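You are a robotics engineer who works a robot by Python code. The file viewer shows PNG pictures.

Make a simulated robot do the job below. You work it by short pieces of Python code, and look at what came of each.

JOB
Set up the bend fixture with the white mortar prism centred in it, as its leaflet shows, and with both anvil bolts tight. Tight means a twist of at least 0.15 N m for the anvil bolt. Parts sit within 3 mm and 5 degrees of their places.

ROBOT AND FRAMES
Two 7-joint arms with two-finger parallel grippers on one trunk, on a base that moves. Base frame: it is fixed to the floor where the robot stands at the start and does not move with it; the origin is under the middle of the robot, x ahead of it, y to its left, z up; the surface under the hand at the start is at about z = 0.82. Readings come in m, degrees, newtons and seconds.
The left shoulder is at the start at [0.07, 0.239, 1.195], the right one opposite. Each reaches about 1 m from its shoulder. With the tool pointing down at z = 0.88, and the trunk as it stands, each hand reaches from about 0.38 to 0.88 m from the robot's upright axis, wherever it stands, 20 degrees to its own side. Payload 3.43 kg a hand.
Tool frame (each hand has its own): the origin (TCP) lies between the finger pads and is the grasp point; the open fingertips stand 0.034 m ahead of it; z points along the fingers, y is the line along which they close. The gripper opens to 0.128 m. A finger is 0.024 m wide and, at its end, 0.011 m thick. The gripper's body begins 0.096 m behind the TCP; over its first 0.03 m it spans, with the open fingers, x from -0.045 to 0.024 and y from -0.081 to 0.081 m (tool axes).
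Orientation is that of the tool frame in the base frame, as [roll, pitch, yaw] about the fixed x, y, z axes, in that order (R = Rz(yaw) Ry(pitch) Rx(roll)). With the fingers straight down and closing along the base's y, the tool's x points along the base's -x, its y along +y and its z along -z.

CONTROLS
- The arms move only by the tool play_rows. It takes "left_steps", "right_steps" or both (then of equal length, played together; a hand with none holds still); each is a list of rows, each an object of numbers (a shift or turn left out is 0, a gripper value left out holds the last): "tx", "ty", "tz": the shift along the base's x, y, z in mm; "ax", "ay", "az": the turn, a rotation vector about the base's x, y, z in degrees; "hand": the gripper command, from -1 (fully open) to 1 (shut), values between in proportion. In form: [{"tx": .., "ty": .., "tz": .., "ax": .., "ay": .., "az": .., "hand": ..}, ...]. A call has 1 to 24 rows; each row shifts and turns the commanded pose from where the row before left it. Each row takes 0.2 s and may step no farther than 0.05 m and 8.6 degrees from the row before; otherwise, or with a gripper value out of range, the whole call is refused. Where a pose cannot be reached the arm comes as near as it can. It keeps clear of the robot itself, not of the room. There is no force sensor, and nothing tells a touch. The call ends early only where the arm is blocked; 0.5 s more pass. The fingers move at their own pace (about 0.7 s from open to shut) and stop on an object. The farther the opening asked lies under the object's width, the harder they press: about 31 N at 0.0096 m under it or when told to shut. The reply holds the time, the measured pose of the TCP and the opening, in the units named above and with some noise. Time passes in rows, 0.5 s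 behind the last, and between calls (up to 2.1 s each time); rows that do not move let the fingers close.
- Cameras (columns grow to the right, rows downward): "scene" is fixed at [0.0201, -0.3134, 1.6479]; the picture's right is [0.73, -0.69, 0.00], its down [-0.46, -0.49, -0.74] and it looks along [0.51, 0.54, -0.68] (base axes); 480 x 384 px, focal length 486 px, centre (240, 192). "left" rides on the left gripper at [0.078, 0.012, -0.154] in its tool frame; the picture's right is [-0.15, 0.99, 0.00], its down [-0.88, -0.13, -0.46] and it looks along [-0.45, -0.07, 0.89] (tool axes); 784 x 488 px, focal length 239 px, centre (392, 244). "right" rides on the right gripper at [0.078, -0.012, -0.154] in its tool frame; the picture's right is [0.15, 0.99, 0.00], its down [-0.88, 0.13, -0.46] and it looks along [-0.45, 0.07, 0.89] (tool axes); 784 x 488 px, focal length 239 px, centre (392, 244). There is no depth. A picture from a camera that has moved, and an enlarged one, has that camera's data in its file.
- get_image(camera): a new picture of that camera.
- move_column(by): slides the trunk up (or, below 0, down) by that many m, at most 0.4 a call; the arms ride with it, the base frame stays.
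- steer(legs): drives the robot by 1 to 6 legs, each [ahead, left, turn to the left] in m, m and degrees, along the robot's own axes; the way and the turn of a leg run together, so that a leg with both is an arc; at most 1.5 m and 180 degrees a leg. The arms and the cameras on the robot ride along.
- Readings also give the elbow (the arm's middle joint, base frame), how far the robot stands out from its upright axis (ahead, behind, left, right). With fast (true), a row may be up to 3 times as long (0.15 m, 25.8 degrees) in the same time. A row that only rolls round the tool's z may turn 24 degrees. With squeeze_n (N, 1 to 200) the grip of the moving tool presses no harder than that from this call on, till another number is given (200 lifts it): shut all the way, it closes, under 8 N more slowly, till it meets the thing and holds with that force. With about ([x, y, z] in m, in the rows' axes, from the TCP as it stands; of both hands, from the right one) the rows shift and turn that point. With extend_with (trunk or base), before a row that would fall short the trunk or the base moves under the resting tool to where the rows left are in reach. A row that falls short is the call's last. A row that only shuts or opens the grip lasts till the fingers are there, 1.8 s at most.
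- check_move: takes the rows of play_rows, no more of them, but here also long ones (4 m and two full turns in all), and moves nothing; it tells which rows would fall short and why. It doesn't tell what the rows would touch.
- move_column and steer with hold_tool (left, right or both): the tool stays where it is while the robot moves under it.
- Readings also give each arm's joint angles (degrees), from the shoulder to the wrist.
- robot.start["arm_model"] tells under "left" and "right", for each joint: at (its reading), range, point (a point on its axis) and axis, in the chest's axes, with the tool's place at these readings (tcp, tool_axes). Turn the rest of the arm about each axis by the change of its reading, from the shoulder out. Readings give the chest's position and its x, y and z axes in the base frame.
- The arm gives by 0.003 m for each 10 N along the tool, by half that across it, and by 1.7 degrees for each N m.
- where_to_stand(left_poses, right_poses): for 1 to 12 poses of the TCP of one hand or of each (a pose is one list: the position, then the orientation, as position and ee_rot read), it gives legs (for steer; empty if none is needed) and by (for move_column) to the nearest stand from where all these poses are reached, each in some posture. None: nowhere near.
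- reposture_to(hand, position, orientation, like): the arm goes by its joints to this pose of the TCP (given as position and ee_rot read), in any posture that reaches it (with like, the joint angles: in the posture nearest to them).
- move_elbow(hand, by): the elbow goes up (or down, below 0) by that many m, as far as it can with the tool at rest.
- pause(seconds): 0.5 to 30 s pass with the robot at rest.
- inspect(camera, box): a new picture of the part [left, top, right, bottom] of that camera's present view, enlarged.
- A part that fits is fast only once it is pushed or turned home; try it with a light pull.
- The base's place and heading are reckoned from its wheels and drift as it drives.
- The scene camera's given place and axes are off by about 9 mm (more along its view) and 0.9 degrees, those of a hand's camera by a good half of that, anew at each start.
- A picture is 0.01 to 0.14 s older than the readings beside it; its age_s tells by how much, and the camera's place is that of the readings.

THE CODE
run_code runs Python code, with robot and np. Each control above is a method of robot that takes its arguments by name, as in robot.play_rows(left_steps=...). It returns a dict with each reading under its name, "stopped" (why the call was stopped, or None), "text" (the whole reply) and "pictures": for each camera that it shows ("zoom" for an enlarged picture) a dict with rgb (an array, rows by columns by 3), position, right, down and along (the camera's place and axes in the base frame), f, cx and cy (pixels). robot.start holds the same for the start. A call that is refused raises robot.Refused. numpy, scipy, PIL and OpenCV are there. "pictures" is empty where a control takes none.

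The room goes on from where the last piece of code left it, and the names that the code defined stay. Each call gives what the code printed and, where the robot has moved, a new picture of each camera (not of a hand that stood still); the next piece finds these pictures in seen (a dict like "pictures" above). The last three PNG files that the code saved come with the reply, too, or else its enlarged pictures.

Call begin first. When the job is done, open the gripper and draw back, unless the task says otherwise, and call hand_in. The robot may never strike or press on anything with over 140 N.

Request:
begin()

```text
The code runs in /workdir/runs/start0.
t: 0.0
left_position: [0.3535, 0.5193, 1.0943]
left_ee_rot: [-180.0, -0.1, 180.0]
left_opening: 0.1278
left_joint angles: [26.1, 110.2, -16.7, 125.2, 110.7, -88.0, 27.4]
left_elbow: [0.0366, 0.645, 1.3339]
right_position: [0.4404, 0.0158, 1.0769]
right_ee_rot: [-179.9, 0.0, 180.0]
right_opening: 0.128
right_joint angles: [90.8, 12.7, -70.8, 116.9, -80.4, 106.9, -74.2]
right_elbow: [0.4951, -0.3011, 1.2114]
trunk travel left (down, up): [-0.675, 0.265]
robot x, y, heading: [-0.0007, 0.0006, -0.2]
stands out: [0.566, 0.299, 0.731, 0.376]
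chest position: [0.0025, 0.0042, 1.1932]
chest axes: [[1.0, 0.0, -0.0029], [0.0, 1.0, -0.0019], [0.0029, 0.0019, 1.0]]
at 0 s; pictures: scene, right, left
```

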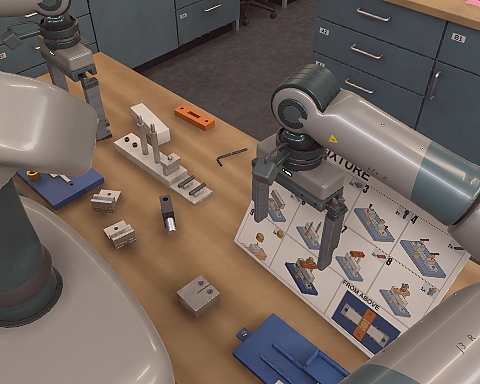

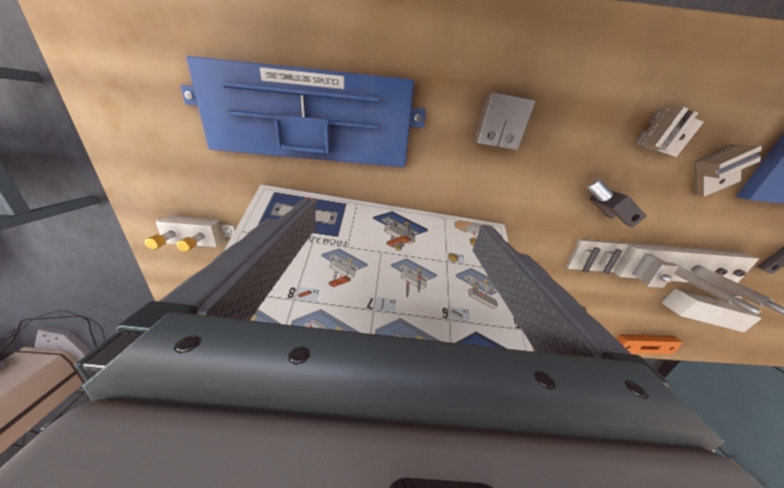

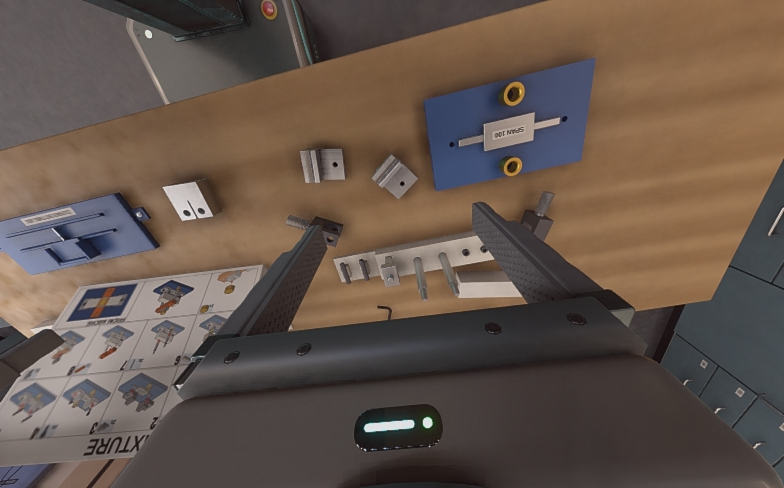

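```python
import os
print(os.getcwd(), os.listdir('.'))
print(robot.start.keys())
print(robot.start['arm_model'])
from PIL import Image
def save(p,name):
    Image.fromarray(np.asarray(p['rgb']).astype('uint8')).save(name)
r=robot.inspect(camera='scene',box=[225,130,480,370]); save(r['pictures']['zoom'],'a.png'); print({k:v for k,v in r['pictures']['zoom'].items() if k!='rgb'}, r['pictures']['zoom']['rgb'].shape)
r=robot.inspect(camera='scene',box=[0,80,260,330]); save(r['pictures']['zoom'],'b.png')
print(r['text'])
```

```text
/workdir/runs/start0 ['now.json', '.link', '.new', '.mark', '.shown', 'printed.txt', 'pics']
dict_keys(['stopped', 'text', 't', 'left_position', 'left_ee_rot', 'left_opening', 'left_joint angles', 'left_elbow', 'right_position', 'right_ee_rot', 'right_opening', 'right_joint angles', 'right_elbow', 'trunk travel left (down, up)', 'robot x, y, heading', 'stands out', 'chest position', 'chest axes', 'pictures', 'arm_model'])
{'left': {'at': [26.06, 110.18, -16.73, 125.23, 110.74, -88.02, 27.44], 'range': [[-66.0, 170.0], [-23.0, 147.0], [-147.0, 147.0], [2.0, 144.0], [-164.0, 164.0], [-115.0, 115.0], [-172.0, 172.0]], 'point': [[0.0665, 0.161, 0.0009], [0.0665, 0.2371, 0.001], [0.0469, 0.3577, 0.041], [0.0332, 0.6422, 0.1403], [0.1431, 0.6195, 0.1486], [0.3462, 0.5142, 0.1413], [0.3464, 0.5143, 0.0863]], 'axis': [[0.0, -1.0, -0.0019], [0.8971, -0.0009, 0.4418], [0.1524, -0.938, -0.3113], [0.1389, 0.3322, -0.9329], [-0.8872, 0.4602, 0.0317], [-0.4606, -0.8876, -0.005], [-0.0049, -0.0031, 1.0]], 'slides': [False, False, False, False, False, False, False], 'tcp': [0.3473, 0.5149, -0.0947], 'tool_axes': [[-1.0, -0.0002, -0.0049], [-0.0002, 1.0, 0.0031], [0.0049, 0.0031, -1.0]]}, 'right': {'at': [90.77, 12.67, -70.76, 116.92, -80.35, 106.85, -74.22], 'range':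 [[-66.0, 170.0], [-23.0, 147.0], [-147.0, 147.0], [2.0, 144.0], [-164.0, 164.0], [-115.0, 115.0], [-172.0, 172.0]], 'point': [[0.0665, -0.1656, 0.0002], [0.0665, -0.2418, 0.0001], [0.1919, -0.27, 0.0021], [0.491, -0.3057, 0.0177], [0.4942, -0.1994, 0.0544], [0.4343, 0.0112, 0.1211], [0.4345, 0.0114, 0.0661]], 'axis': [[0.0, -1.0, -0.0019], [0.0164, 0.0019, -0.9999], [0.9755, -0.2194, 0.0155], [-0.0877, -0.3234, 0.9422], [-0.2618, 0.9201, 0.2914], [-0.9622, -0.2722, -0.0051], [0.0045, 0.0029, -1.0]], 'slides': [False, False, False, False, False, False, False], 'tcp': [0.4353, 0.0119, -0.1148], 'tool_axes': [[-1.0, -0.0003, -0.0045], [-0.0003, 1.0, 0.0029], [0.0045, 0.0029, -1.0]]}}
{'position': array([ 0.0201, -0.3134,  1.6479]), 'right': array([ 0.7264, -0.6873,  0.    ]), 'down': array([-0.4646, -0.491 , -0.7369]), 'along': array([ 0.5065,  0.5352, -0.676 ]), 'f': 777.3, 'cx': 96.0, 'cy': 99.2, 'age_s': 0.04} (384, 480, 3)
1.54 times; it has an f, cx and cy of its own
at 0 s; pictures: a.png, b.png
```

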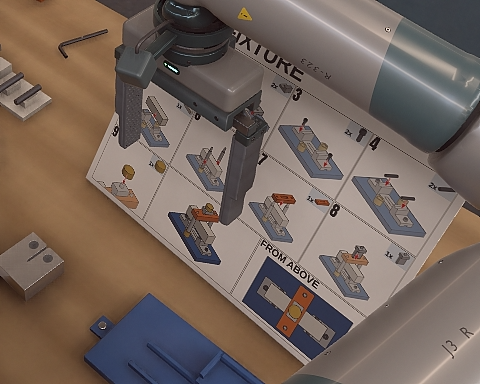

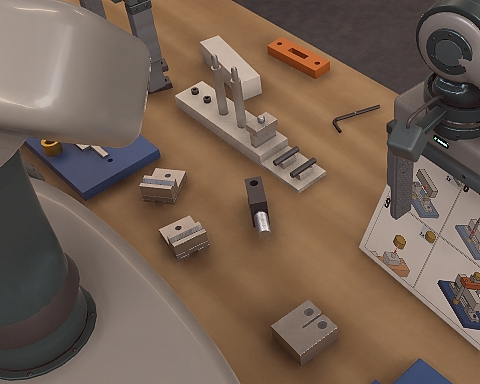

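```python
from scipy.spatial.transform import Rotation as Rot
import cv2, json
from PIL import Image
def save(p,name,rot=False):
    a=np.asarray(p['rgb']).astype('uint8')
    if rot: a=a[::-1,::-1]
    Image.fromarray(a).save(name)
def ray(p,u,v):
    d=np.array(p['along'])+np.array(p['right'])*(u-p['cx'])/p['f']+np.array(p['down'])*(v-p['cy'])/p['f']
    return np.array(p['position']),d/np.linalg.norm(d)
def onz(p,u,v,z):
    o,d=ray(p,u,v); return o+d*(z-o[2])/d[2]
def proj(p,X):
    d=np.array(X)-np.array(p['position']); w=d@np.array(p['along'])
    return np.stack([p['cx']+p['f']*(d@np.array(p['right']))/w, p['cy']+p['f']*(d@np.array(p['down']))/w],-1)
def tri(*obs):
    A=np.zeros((3,3));b=np.zeros(3)
    for p,u,v in obs:
        o,d=ray(p,u,v);M=np.eye(3)-np.outer(d,d);A+=M;b+=M@o
    X=np.linalg.solve(A,b)
    return X,[np.round(proj(p,X)-[u,v],1).tolist() for p,u,v in obs]
np.set_printoptions(precision=4,suppress=True,linewidth=150)
S=robot.start['pictures']
for k,p in S.items(): print(k,{a:b for a,b in p.items() if a!='rgb'})
print('leaflet bl',tri((S['scene'],235,241),(S['right'],506,225),(S['left'],263,265)))
print('leaflet br',tri((S['scene'],376,357),(S['right'],262,185),(S['left'],79,287)))
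for n,(u,v) in dict(base1=(425,98),base2=(595,58),base3=(582,159),base4=(436,190),anv1=(322,165),anv2=(395,177),block=(190,200),key=(386,312),holder=(340,270)).items():
    print(n,onz(S['left'],u,v,0.83))
```

```text
scene {'position': array([ 0.0201, -0.3134,  1.6479]), 'right': array([ 0.7264, -0.6873,  0.    ]), 'down': array([-0.4646, -0.491 , -0.7369]), 'along': array([ 0.5065,  0.5352, -0.676 ]), 'f': 485.8, 'cx': 240.0, 'cy': 192.0, 'age_s': 0.04}
right {'position': array([0.3644, 0.0062, 1.2298]), 'right': array([-0.1467,  0.9892, -0.0009]), 'down': array([0.8809, 0.131 , 0.4548]), 'along': array([ 0.45  ,  0.066 , -0.8906]), 'f': 239.3, 'cx': 392.0, 'cy': 244.0, 'age_s': 0.048}
left {'position': array([0.2761, 0.5319, 1.248 ]), 'right': array([0.1457, 0.9894, 0.    ]), 'down': array([ 0.8809, -0.1298,  0.4552]), 'along': array([ 0.4504, -0.0663, -0.8904]), 'f': 239.3, 'cx': 392.0, 'cy': 244.0, 'age_s': 0.042}
leaflet bl (array([0.5029, 0.2283, 0.8296]), [[-4.7, 1.3], [-3.7, 1.9], [-0.3, 2.6]])
leaflet br (array([ 0.4868, -0.1698,  0.8504]), [[1.0, 6.2], [9.7, 3.9], [-7.5, 3.2]])
base1 [0.2521 0.5853 0.83  ]
base2 [0.2389 0.8255 0.83  ]
base3 [0.3767 0.836  0.83  ]
base4 [0.3933 0.5929 0.83  ]
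anv1 [0.3231 0.4062 0.83  ]
anv2 [0.3605 0.5247 0.83  ]
block [0.3471 0.1553 0.83  ]
key [0.659  0.4616 0.83  ]
holder [0.5318 0.3851 0.83  ]
at 0 s; pictures: none, as the robot has not moved
```

```python
ST=dict(robot.start)
def upd(r):
    for k,v in r.items():
        if k not in('pictures','text'): ST[k]=v
    return r
def pose(h):
    return np.array(ST[h+'_position'],float),Rot.from_euler('xyz',ST[h+'_ee_rot'],degrees=True)
def Rd(yaw=0,tilt=0,roll=0):
    # fingers down, closing along base y at yaw 0; tilt>0 swings the fingers toward tool -x (ahead at yaw 0)
    return Rot.from_euler('z',yaw,degrees=True)*Rot.from_euler('y',-tilt,degrees=True)*Rot.from_euler('x',roll,degrees=True)*Rot.from_euler('xyz',[180,0,180],degrees=True)
def rows_to(p0,R0,p1,R1,step=0.04,ang=8,grip=None,nmin=1):
    d=np.array(p1)-p0; rv=(R1*R0.inv()).as_rotvec(degrees=True)
    n=int(max(nmin,np.ceil(np.linalg.norm(d)/step),np.ceil(np.linalg.norm(rv)/ang)))
    row=dict(tx=d[0]*1000/n,ty=d[1]*1000/n,tz=d[2]*1000/n,ax=rv[0]/n,ay=rv[1]/n,az=rv[2]/n)
    row={k:float(v) for k,v in row.items()}
    if grip is not None: row['hand']=float(grip)
    return [dict(row) for _ in range(n)]
def play(h,rows,**kw):
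    r=None
    for i in range(0,len(rows),24):
        r=upd(robot.play_rows(**{h+'_steps':rows[i:i+24]},**kw))
        if r['stopped']: print('STOPPED',r['stopped']); break
    return r
def show(h):
    print(h,np.array(ST[h+'_position']),ST[h+'_ee_rot'],'open',ST[h+'_opening'],'J',ST[h+'_joint angles'],'t',ST['t'])
def move(h,p=None,R=None,step=0.04,ang=8,grip=None,quiet=False,**kw):
    p0,R0=pose(h)
    if p is None:p=p0
    if R is None:R=R0
    r=play(h,rows_to(p0,R0,p,R,step,ang,grip),**kw)
    if not quiet: show(h)
    return r
def chk(h,p,R):
    p0,R0=pose(h)
    r=robot.check_move(**{h+'_steps':rows_to(p0,R0,p,R,0.2,30)}); print(r['text']); return r
chk('right',[0.40,0.02,1.12],Rd(0,35))
r=move('right',[0.40,0.02,1.12],Rd(0,35))
print(r['text'])
```

```text
every row is in reach
right [0.3982 0.0203 1.1205] [179.7, 34.9, 179.9] open 0.128 J [116.4, 6.1, -85.1, 138.7, -92.9, 98.9, -47.8] t 2.4
t: 2.4
left_position: [0.3533, 0.5192, 1.0945]
left_ee_rot: [-179.9, -0.1, 180.0]
left_opening: 0.1278
left_joint angles: [25.8, 110.2, -16.3, 125.1, 110.9, -88.3, 27.4]
left_elbow: [0.0398, 0.6465, 1.3332]
right_position: [0.3982, 0.0203, 1.1205]
right_ee_rot: [179.7, 34.9, 179.9]
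right_opening: 0.128
right_joint angles: [116.4, 6.1, -85.1, 138.7, -92.9, 98.9, -47.8]
right_elbow: [0.4524, -0.2522, 1.3861]
right joints allow a turn about the tool's z of: [220.0, -120.0]
trunk travel left (down, up): [-0.675, 0.265]
robot x, y, heading: [-0.0007, 0.0006, -0.2]
stands out: [0.545, 0.299, 0.731, 0.327]
chest position: [0.0036, 0.0023, 1.1932]
chest axes: [[1.0, 0.0, -0.0025], [0.0, 1.0, -0.002], [0.0025, 0.002, 1.0]]
at 2 s; pictures: scene, right
```

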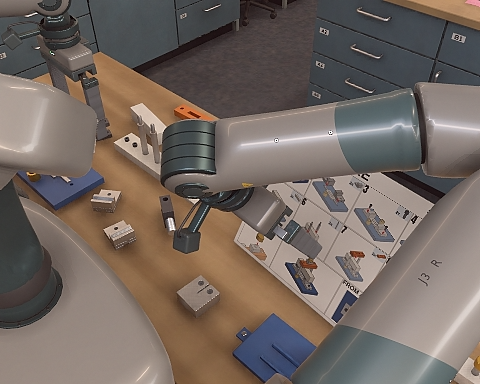

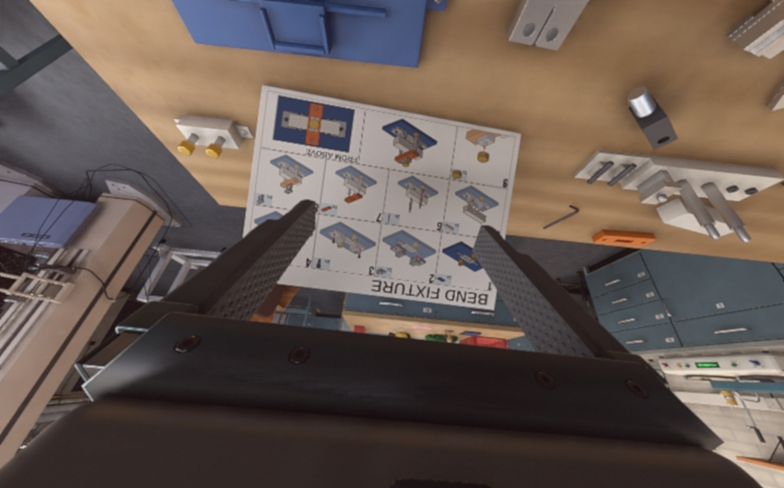

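```python
def zoom(cam,box,name=None,rot=False):
    r=robot.inspect(camera=cam,box=[int(x) for x in box]); p=r['pictures']['zoom']
    if name: save(p,name,rot)
    return p
zoom('right',[400,215,530,305],'a.png',True)
zoom('right',[290,205,420,295],'b.png',True)
zoom('right',[240,80,530,320],'c.png',True)
```

```text
at 2 s; pictures: a.png, b.png, c.png
```

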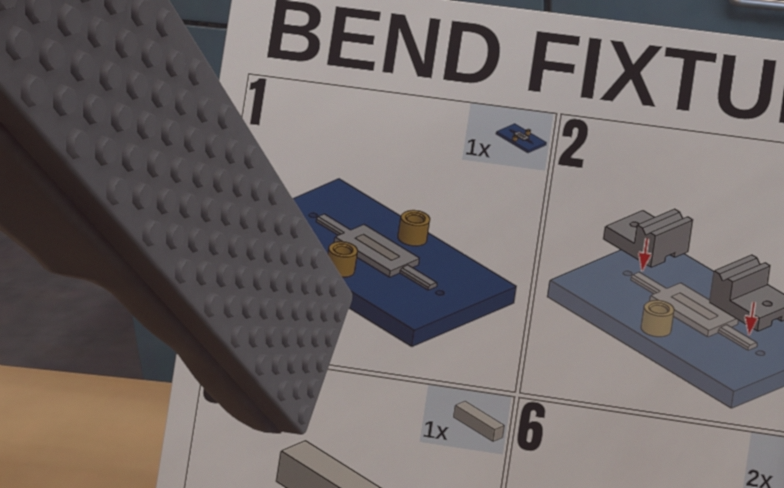

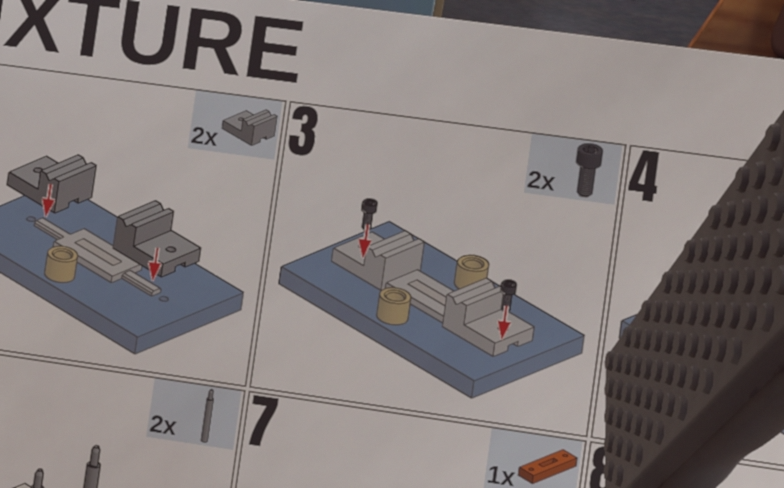

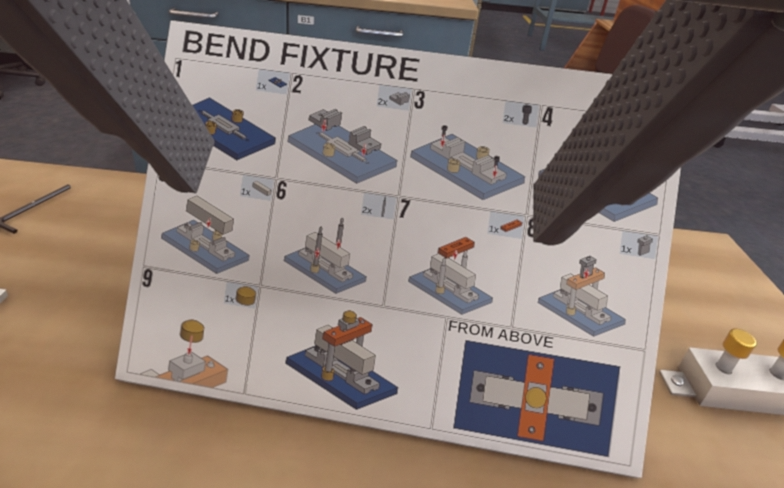

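```python
zoom('right',[390,165,510,235],'a.png',True)
zoom('right',[260,145,390,220],'b.png',True)
zoom('right',[365,105,525,185],'c.png',True)
```

```text
at 2 s; pictures: a.png, b.png, c.png
```

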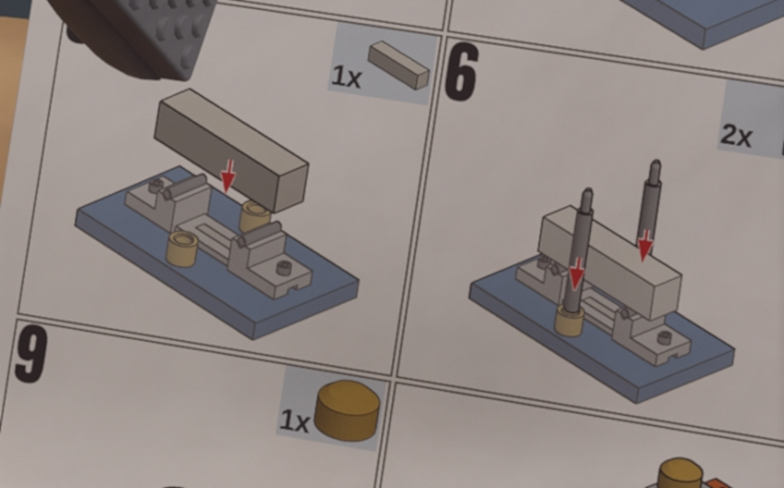

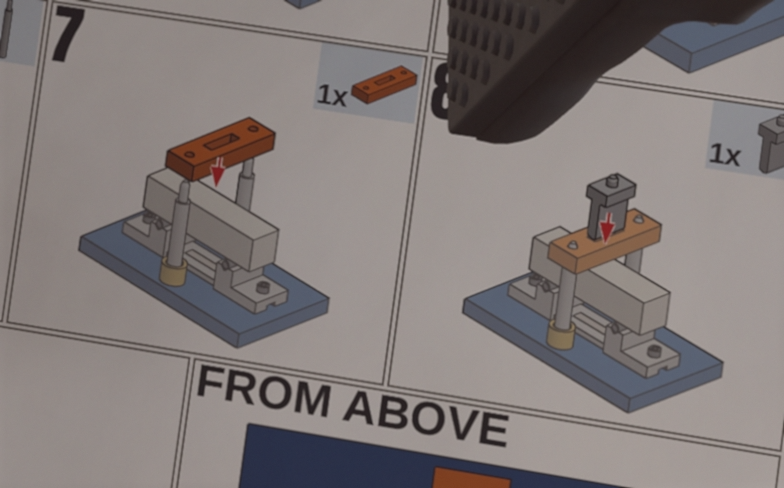

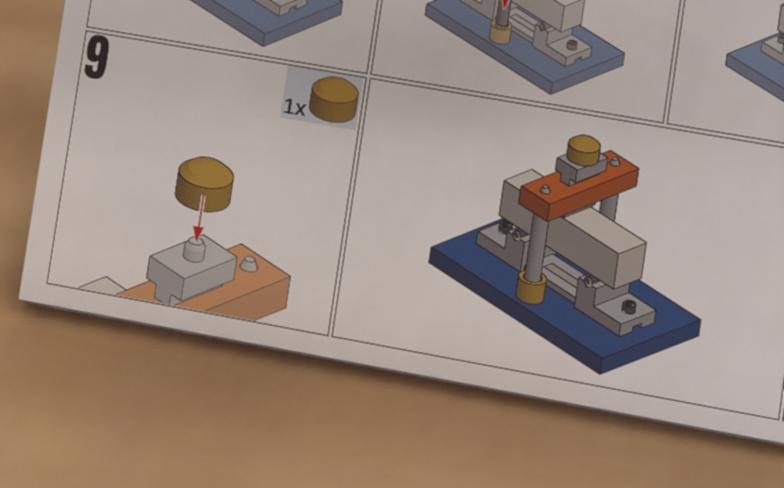

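```python
zoom('right',[258,85,368,165],'a.png',True)
move('right',[0.41,-0.05,1.14],Rd(0,52))
zoom('right',[260,60,560,280],'b.png',True)
```

```text
right [ 0.4034 -0.0067  1.1277] [-179.9, 41.2, -179.8] open 0.128 J [121.3, 7.8, -89.0, 144.0, -96.1, 97.7, -44.4] t 3.4
at 3 s; pictures: scene, right, a.png, b.png
```

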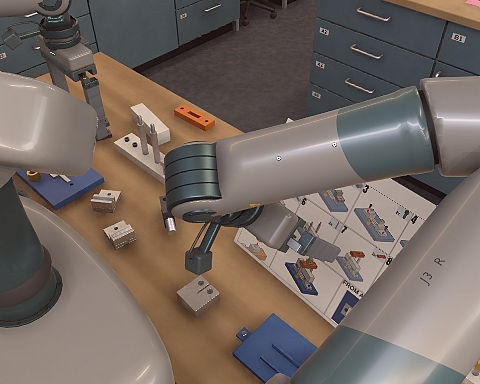

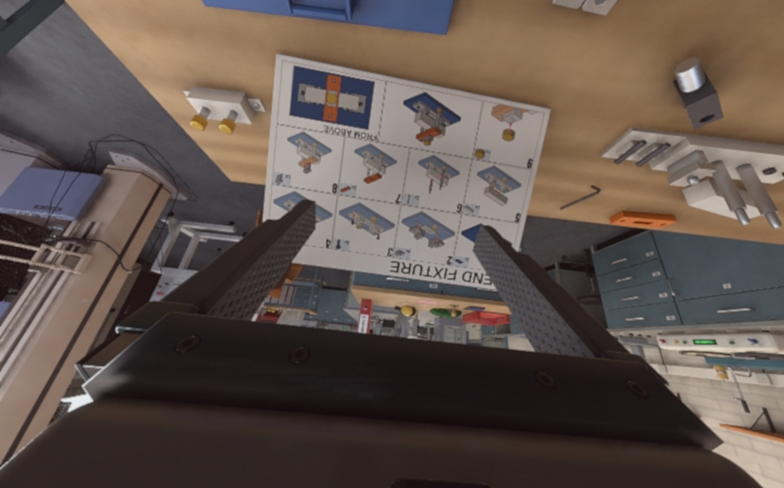

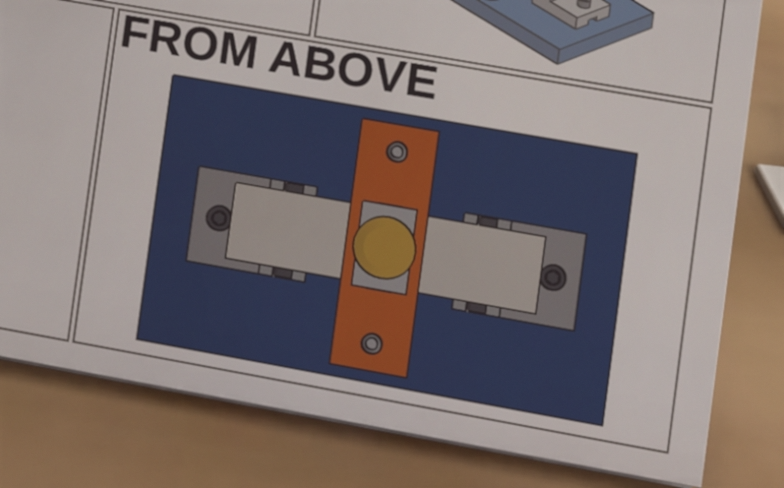

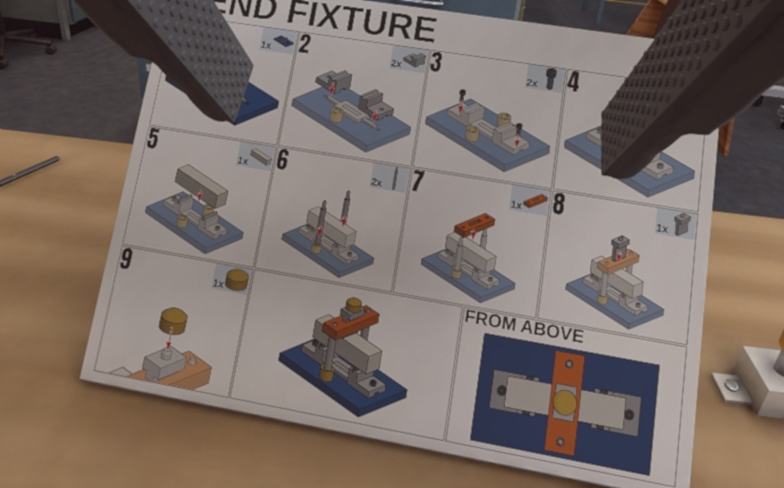

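```python
def play(h,rows,**kw):
    r=None
    for i in range(0,len(rows),24):
        r=upd(robot.play_rows(**{h+'_steps':rows[i:i+24]},**kw))
        extra=[l for l in r['text'].split('\n') if not any(l.startswith(s) for s in('t:','left_','right_','trunk travel','robot x','stands out','chest ','left joints allow','right joints allow'))]
        if extra: print('>>',extra)
        if r['stopped']: print('STOPPED',r['stopped']); break
        if any('short' in l for l in extra): break
    return r
move('right',[0.43,-0.12,1.13],Rd(0,35))
p=zoom('right',[300,170,460,290],'a.png',True)
```

```text
>> ['right hand out of reach, approached as far as the arm can: row 1 (row 1: joint 4 at its end (1 is at the shoulder); short by 0.03 m and 1.0 degrees)']
right [ 0.4088 -0.0146  1.1275] [-179.3, 40.6, -179.5] open 0.128 J [121.1, 9.4, -89.1, 144.2, -96.0, 97.5, -45.9] t 3.9
at 4 s; pictures: scene, right, a.png
```

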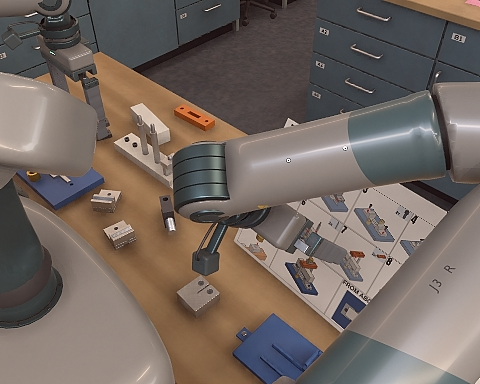

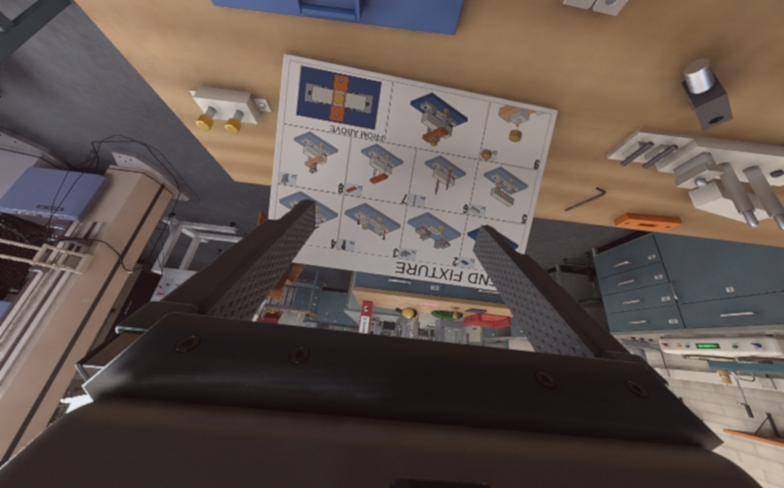

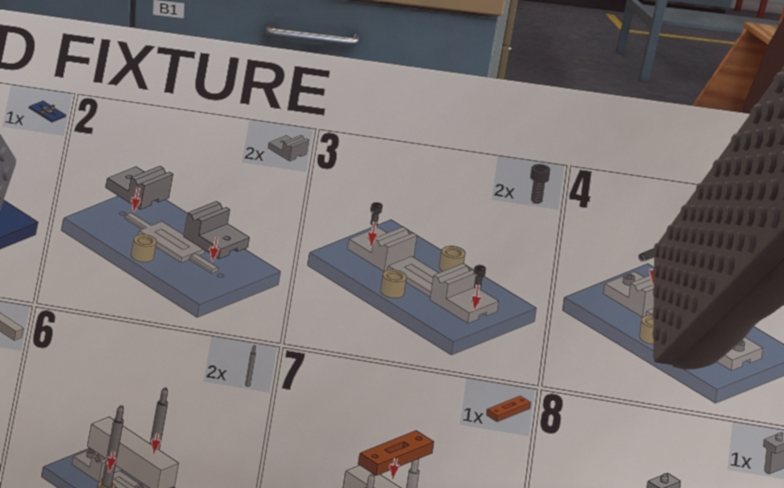

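```python
move('right',[0.44,-0.03,1.12],Rd(-20,36))
p=zoom('right',[300,130,460,290],'a.png',True)
```

```text
right [ 0.4387 -0.0288  1.121 ] [179.7, 35.8, 159.6] open 0.128 J [123.1, 9.7, -95.7, 134.3, -88.4, 96.0, -38.2] t 5.8
at 6 s; pictures: scene, right, a.png
```

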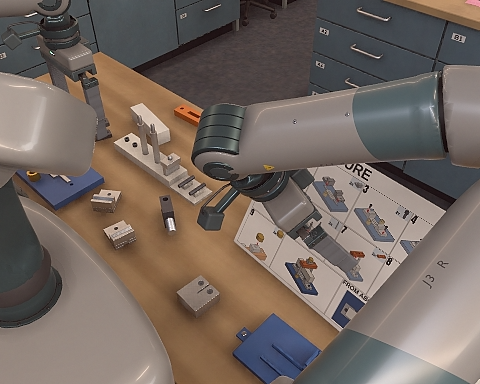

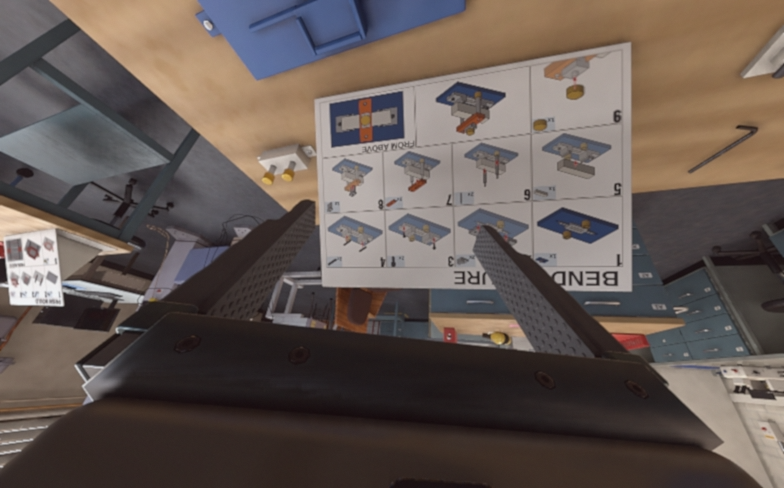

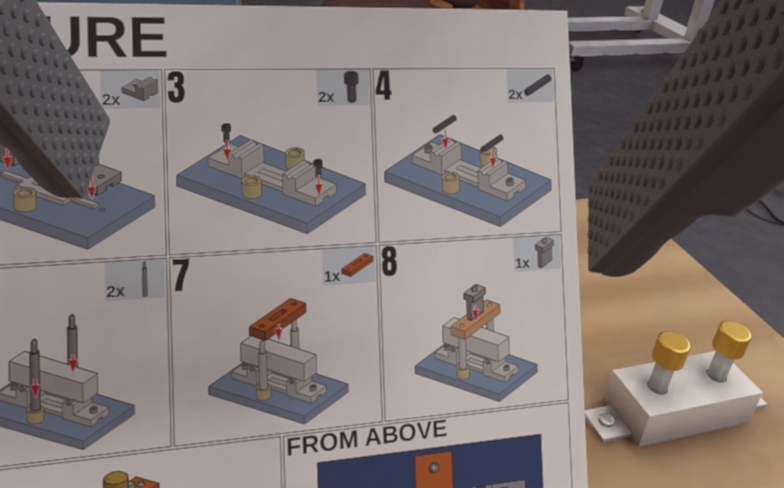

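```python
zoom('right',[320,205,400,275],'a.png',True)
zoom('left',[410,40,610,200],'b.png',True)
zoom('left',[280,130,440,250],'c.png',True)
```

```text
at 6 s; pictures: a.png, b.png, c.png
```

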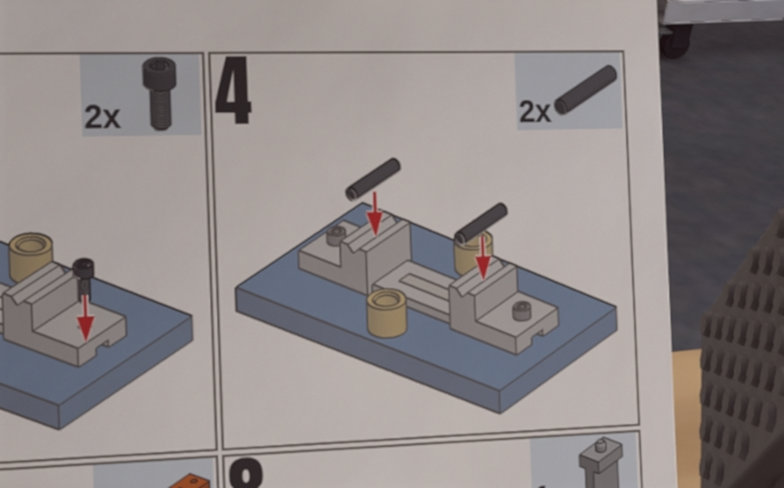

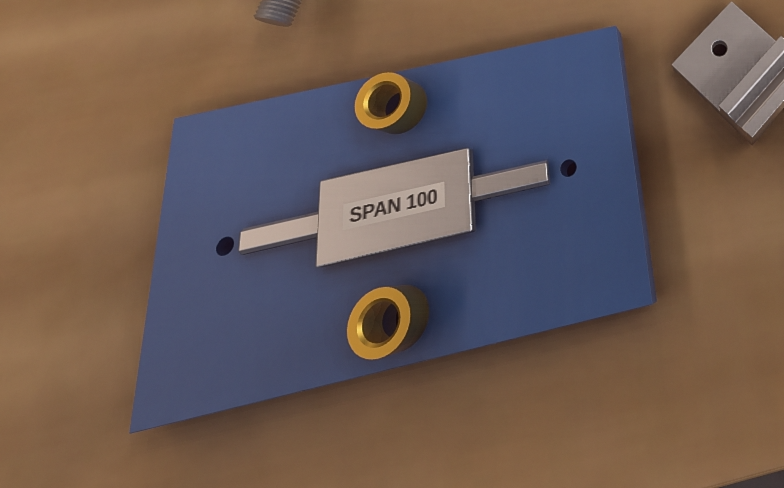

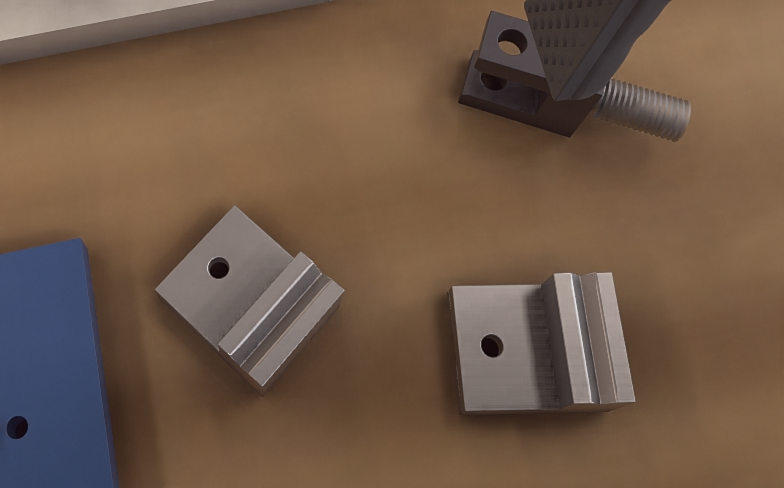

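```python
move('right',[0.42,-0.15,1.12],Rd(0,0))
move('left',[0.56,0.58,1.10],Rd(0,0))
```

```text
right [ 0.421  -0.1497  1.1212] [179.9, 0.2, -179.6] open 0.128 J [113.5, 39.7, -87.8, 129.7, -65.4, 91.4, -89.5] t 7.5
left [0.5605 0.5823 1.1027] [-179.8, -0.2, -179.9] open 0.1278 J [-31.3, 122.9, 21.3, 84.8, 119.4, -79.6, 7.0] t 9.5
at 10 s; pictures: scene, right, left
```

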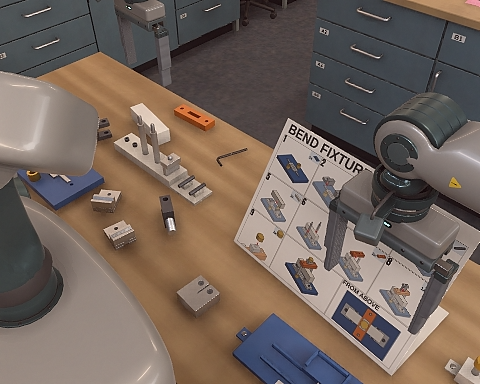

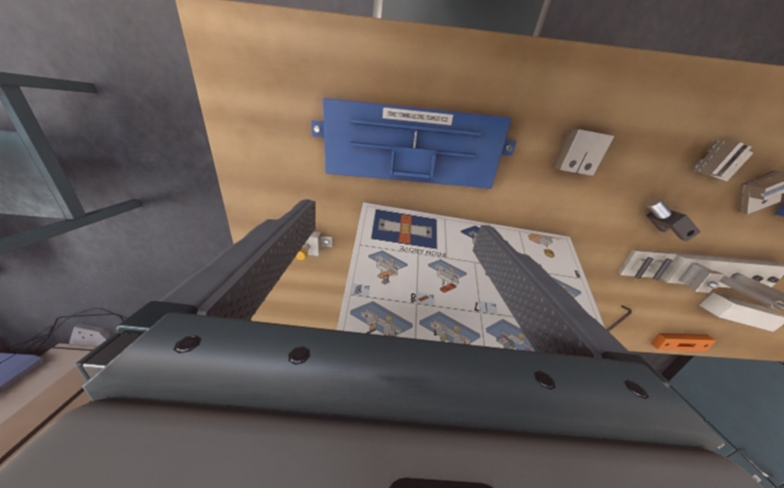

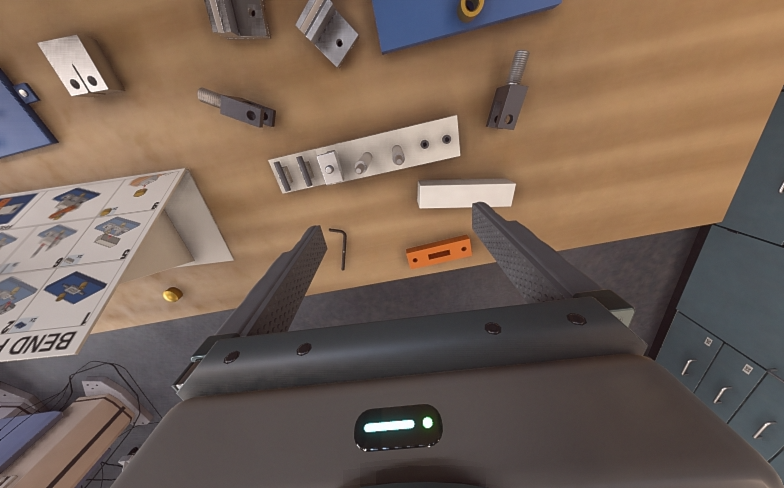

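```python
L1=seen['left']
zoom('left',[260,100,470,210],'a.png',True)
zoom('left',[310,170,530,290],'b.png',True)
zoom('left',[100,220,260,330],'c.png',True)
for n,(u,v) in dict(cap=(172,295),key=(345,250),bridge=(439,253),prism=(466,194),bolt1=(425,144),bolt2=(446,139),tent1=(232,261),tent0=(185,169)).items():
    print(n,onz(L1,u,v,0.83))
```

```text
cap [0.7534 0.0519 0.83  ]
key [0.697  0.4653 0.83  ]
bridge [0.7314 0.6534 0.83  ]
prism [0.6163 0.7087 0.83  ]
bolt1 [0.5221 0.6426 0.83  ]
bolt2 [0.5195 0.6771 0.83  ]
tent1 [0.6885 0.2261 0.83  ]
tent0 [0.5015 0.2281 0.83  ]
at 10 s; pictures: a.png, b.png, c.png
```

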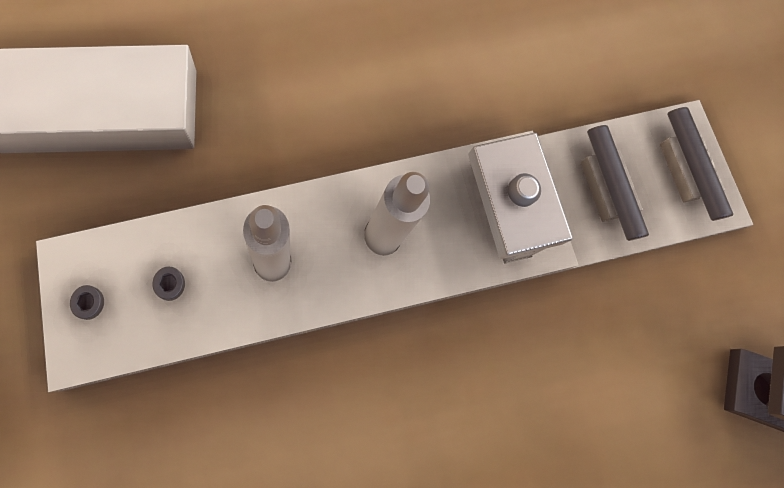

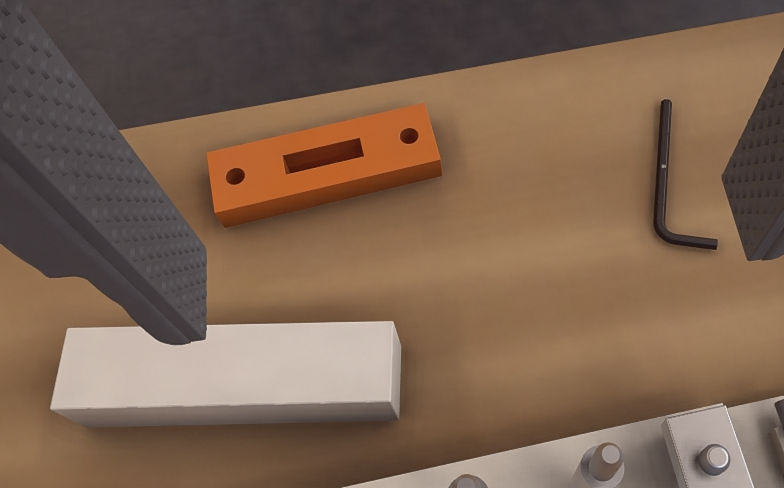

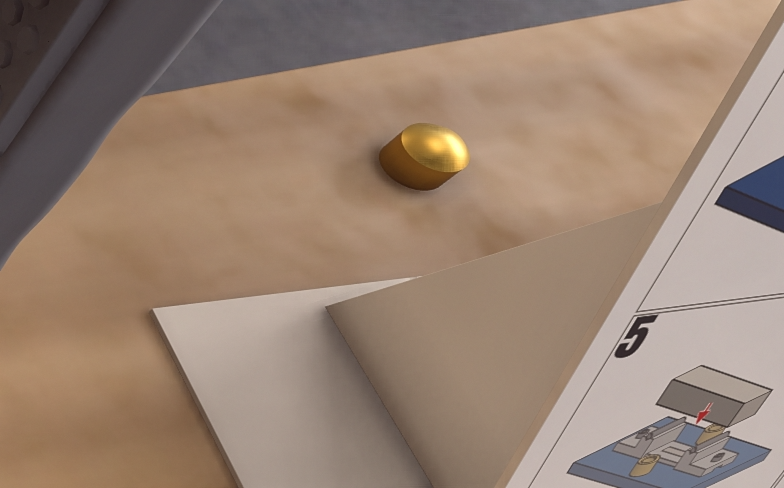

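```python
chk('left',[0.12,0.70,1.10],Rd(60,0))
move('left',[0.12,0.70,1.10],Rd(60,0))
print(ST['stands out'])
```

```text
every row is in reach
left [0.119  0.6964 1.1002] [179.5, 0.5, -120.4] open 0.1278 J [52.4, 141.4, -66.6, 114.1, 115.1, -76.8, 35.5] t 13.7
[0.489, 0.299, 0.749, 0.555]
at 14 s; pictures: scene, left
```

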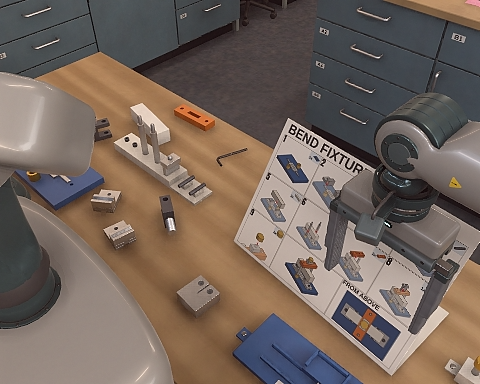

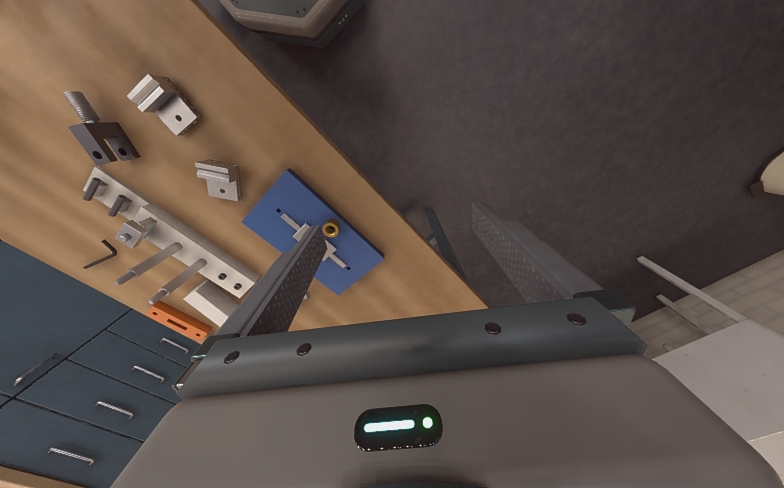

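```python
p=seen['left']
for n,(u,v) in dict(leg=(430,210),foot=(640,258),thing=(755,188),basecorner=(322,45)).items():
    print(n,onz(p,u,v,0.0))
for uv in [(200,0),(350,165),(485,305)]: print(onz(p,*uv,0.82))
```

```text
leg [0.1746 1.1161 0.    ]
foot [-0.6526  2.1855  0.    ]
thing [-1.243   2.1075  0.    ]
basecorner [0.1136 0.2482 0.    ]
[0.1766 0.3678 0.82  ]
[0.1673 0.6466 0.82  ]
[0.1393 1.0783 0.82  ]
at 14 s; pictures: none, as the robot has not moved
```

```python
print('leaflet top left',tri((seen['scene'],288,118),(L1,75,355)))
move('left',[0.40,0.45,1.12],Rd(0,0))
r=upd(robot.steer(legs=[[-0.10,0,0],[0,0.55,0]]))
print(r['text'])
print({k:v for k,v in r['pictures']['scene'].items() if k!='rgb'})
```

```text
leaflet top left (array([0.6582, 0.2228, 1.0863]), [[-1.4, 2.4], [-2.1, 5.7]])
left [0.399  0.452  1.1169] [-179.9, -0.7, -179.7] open 0.1278 J [-1.8, 116.1, 10.5, 124.4, 116.6, -82.4, 35.7] t 16.3
t: 20.7
left_position: [0.2999, 1.0003, 1.1162]
left_ee_rot: [-179.8, -0.2, -179.3]
left_opening: 0.1278
left_joint angles: [-1.3, 115.9, 10.2, 124.5, 116.4, -82.3, 35.8]
left_elbow: [0.0028, 1.1663, 1.3859]
right_position: [0.3247, 0.3985, 1.121]
right_ee_rot: [-179.9, 0.3, -179.5]
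right_opening: 0.128
right_joint angles: [113.6, 39.5, -87.8, 129.8, -65.4, 91.5, -89.3]
right_elbow: [0.2963, 0.0607, 1.3361]
trunk travel left (down, up): [-0.675, 0.265]
robot x, y, heading: [-0.1004, 0.5419, 0.3]
stands out: [0.49, 0.299, 0.712, 0.554]
chest position: [-0.0941, 0.547, 1.1954]
chest axes: [[1.0, 0.0056, -0.0029], [-0.0056, 1.0, -0.0016], [0.0029, 0.0016, 1.0]]
Traceback (most recent call last):
  File "code14", line 6, in <module>
    print({k:v for k,v in r['pictures']['scene'].items() if k!='rgb'})
                          ~~~~~~~~~~~~~^^^^^^^^^
KeyError: 'scene'
at 21 s; pictures: scene, right, left
```

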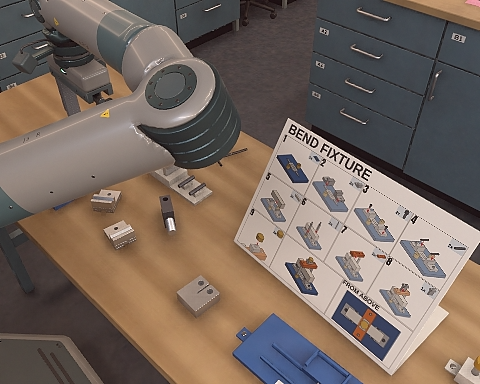

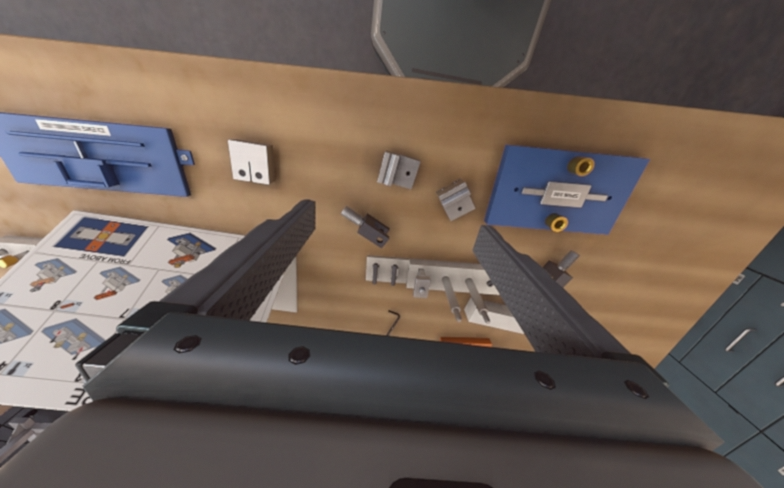

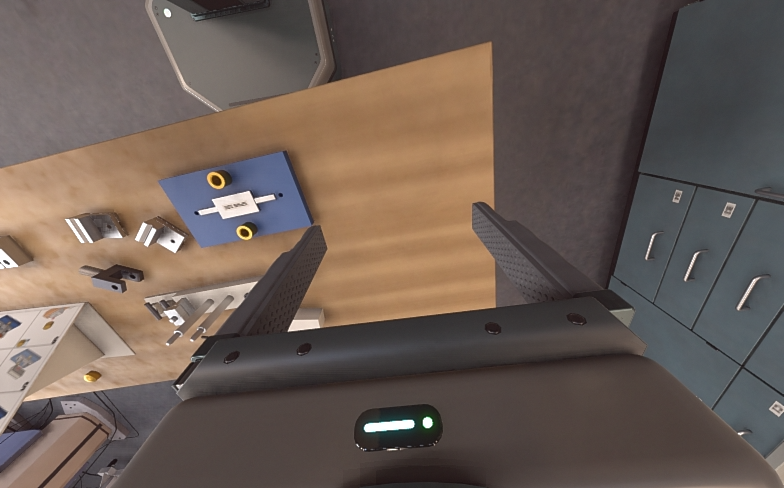

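```python
move('left',[0.33,0.72,1.0],Rd(0,0))
for i in range(5):
    r=robot.get_image(camera='left'); p=r['pictures']['left']
    print(r.get('left_position'),r.get('left_ee_rot'),p['position'],p['along'],p['right'],p['age_s'])
print(r['text'])
for i in range(4):
    r=upd(robot.pause(seconds=0.5)); show('left')
    p=robot.get_image(camera='left')['pictures']['left']; print(p['position'],p['along'],p['right'])
```

```text
left [0.3305 0.7189 1.0029] [179.9, -0.2, -179.7] open 0.1278 J [-50.2, 146.3, 49.5, 134.7, 104.8, -57.6, 84.8] t 23.5
None None [0.2542 0.7322 1.1571] [ 0.4489 -0.0624 -0.8914] [0.1406 0.99   0.0014] 0.052
None None [0.2542 0.7322 1.1571] [ 0.4489 -0.0624 -0.8914] [0.1406 0.99   0.0014] 0.052
None None [0.2542 0.7322 1.1571] [ 0.4489 -0.0624 -0.8914] [0.1406 0.99   0.0014] 0.052
None None [0.2542 0.7322 1.1571] [ 0.4489 -0.0624 -0.8914] [0.1406 0.99   0.0014] 0.052
None None [0.2542 0.7322 1.1571] [ 0.4489 -0.0624 -0.8914] [0.1406 0.99   0.0014] 0.052
taken
left [0.3307 0.7189 1.0029] [179.9, -0.2, -179.7] open 0.1278 J [-50.2, 146.3, 49.5, 134.7, 104.8, -57.6, 84.8] t 24.0
[0.2544 0.7322 1.1571] [ 0.4489 -0.062  -0.8913] [0.1401 0.9901 0.0016]
left [0.3307 0.7189 1.0029] [179.9, -0.2, -179.7] open 0.1278 J [-50.2, 146.3, 49.5, 134.7, 104.8, -57.6, 84.8] t 24.5
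[0.2544 0.7322 1.1571] [ 0.4489 -0.062  -0.8914] [0.1401 0.9901 0.0016]
left [0.3307 0.7189 1.0029] [179.9, -0.2, -179.7] open 0.1278 J [-50.2, 146.3, 49.5, 134.7, 104.8, -57.6, 84.8] t 25.0
[0.2544 0.7322 1.1571] [ 0.4489 -0.062  -0.8914] [0.1402 0.9901 0.0017]
left [0.3307 0.7189 1.0029] [179.9, -0.2, -179.7] open 0.1278 J [-50.2, 146.3, 49.5, 134.7, 104.8, -57.6, 84.8] t 25.6
[0.2544 0.7322 1.157 ] [ 0.4489 -0.062  -0.8914] [0.1402 0.9901 0.0017]
at 26 s; pictures: scene, left
```

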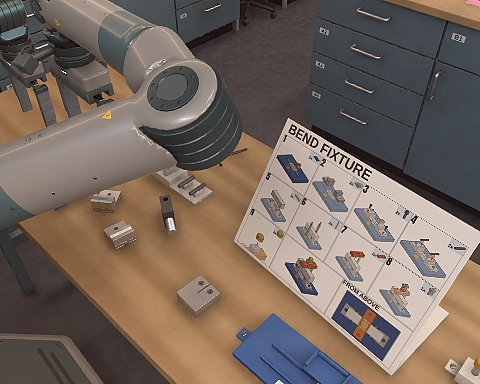

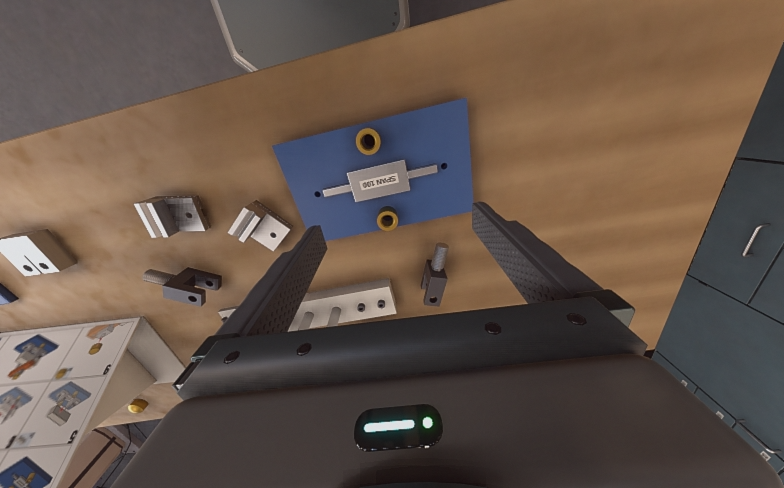

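```python
import time
def camR(p): 
    M=np.stack([p['right'],p['down'],p['along']],1); U,_,Vt=np.linalg.svd(M); return U@Vt
# nominal camera in tool
def nominal(h,p):
    t,R=pose(h); return R.inv().apply(np.array(p['position'])-t), R.inv().as_matrix()@camR(p)
p=robot.get_image(camera='left')['pictures']['left']; print(nominal('left',p))
p=robot.get_image(camera='right')['pictures']['right']; print(nominal('right',p))
CAL={'left':np.zeros(6),'right':np.zeros(6)}
def corr(p,cam,c=None):
    if c is None: c=CAL.get(cam,np.zeros(6))
    q=dict(p); raw=p.get('raw',p); R=camR(raw); R2=R@Rot.from_rotvec(c[3:6]).as_matrix()
    q['raw']=raw; q['cam']=cam; q['position']=np.array(raw['position'])+R@c[:3]; q['right'],q['down'],q['along']=R2.T
    return q
def snap(cam): return corr(robot.get_image(camera=cam)['pictures'][cam],cam)
def zoom(cam,box,name=None,rot=False):
    r=robot.inspect(camera=cam,box=[int(x) for x in box]); p=corr(r['pictures']['zoom'],cam)
    if name: save(p,name,rot)
    return p
def look(cam,X,z=6,name=None,rot=True,full=None):
    f=full or snap(cam); u,v=proj(f,X); H,W=f['rgb'].shape[:2]; w,hh=W/z/2,H/z/2
    u=np.clip(u,w+1,W-w-1); v=np.clip(v,hh+1,H-hh-1)
    return zoom(cam,[round(u-w),round(v-hh),round(u+w),round(v+hh)],name,rot)
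def ortho(p,c,half,res=0.0001,yaw=0,ex=None,ey=None):
    # picture of plane through c: up = +x (turned by yaw), left = +y
    if np.isscalar(half): half=(half,half)
    a=np.radians(yaw)
    if ex is None: ex=np.array([np.cos(a),np.sin(a),0]); ey=np.array([-np.sin(a),np.cos(a),0])
    nx,ny=int(round(half[0]/res)),int(round(half[1]/res))
    I,J=np.meshgrid(np.arange(-nx,nx+1),np.arange(-ny,ny+1),indexing='ij')
    X=np.array(c)-I[...,None]*res*ex-J[...,None]*res*ey
    uv=(proj(p,X)-0.5).astype('float32')
    return cv2.remap(np.asarray(p['rgb']).astype('uint8'),uv[...,0],uv[...,1],cv2.INTER_CUBIC)
t0=time.time()
VL=[]
def calview(h,pos,R,store,X=[0.315,0.71,0.84]):
    move(h,pos,R); upd(robot.pause(seconds=0.5)); f=snap(h)
    store.append(dict(full=f,z=look(h,X,2.6,full=f),pose=pose(h)))
calview('left',[0.35,0.72,1.0],Rd(0,0),VL)
save(VL[0]['z'],'a.png',True)
Image.fromarray(ortho(VL[0]['z'],[0.315,0.71,0.84],(0.1,0.15),0.0003)).save('b.png')
print(time.time()-t0)
```

```text
(array([ 0.0768,  0.014 , -0.1538]), array([[-0.1454, -0.8802, -0.4517],
       [ 0.9894, -0.1295, -0.0659],
       [-0.0005, -0.4565,  0.8897]]))
(array([ 0.0764, -0.0091, -0.1536]), array([[ 0.1464, -0.8813, -0.4494],
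       [ 0.9892,  0.1297,  0.0679],
       [-0.0016, -0.4545,  0.8908]]))
left [0.3507 0.721  1.0012] [179.9, 0.2, 179.8] open 0.1278 J [-51.4, 146.2, 49.7, 131.5, 105.1, -58.4, 81.6] t 26.4
4.141846418380737
at 27 s; pictures: scene, left, a.png, b.png
```

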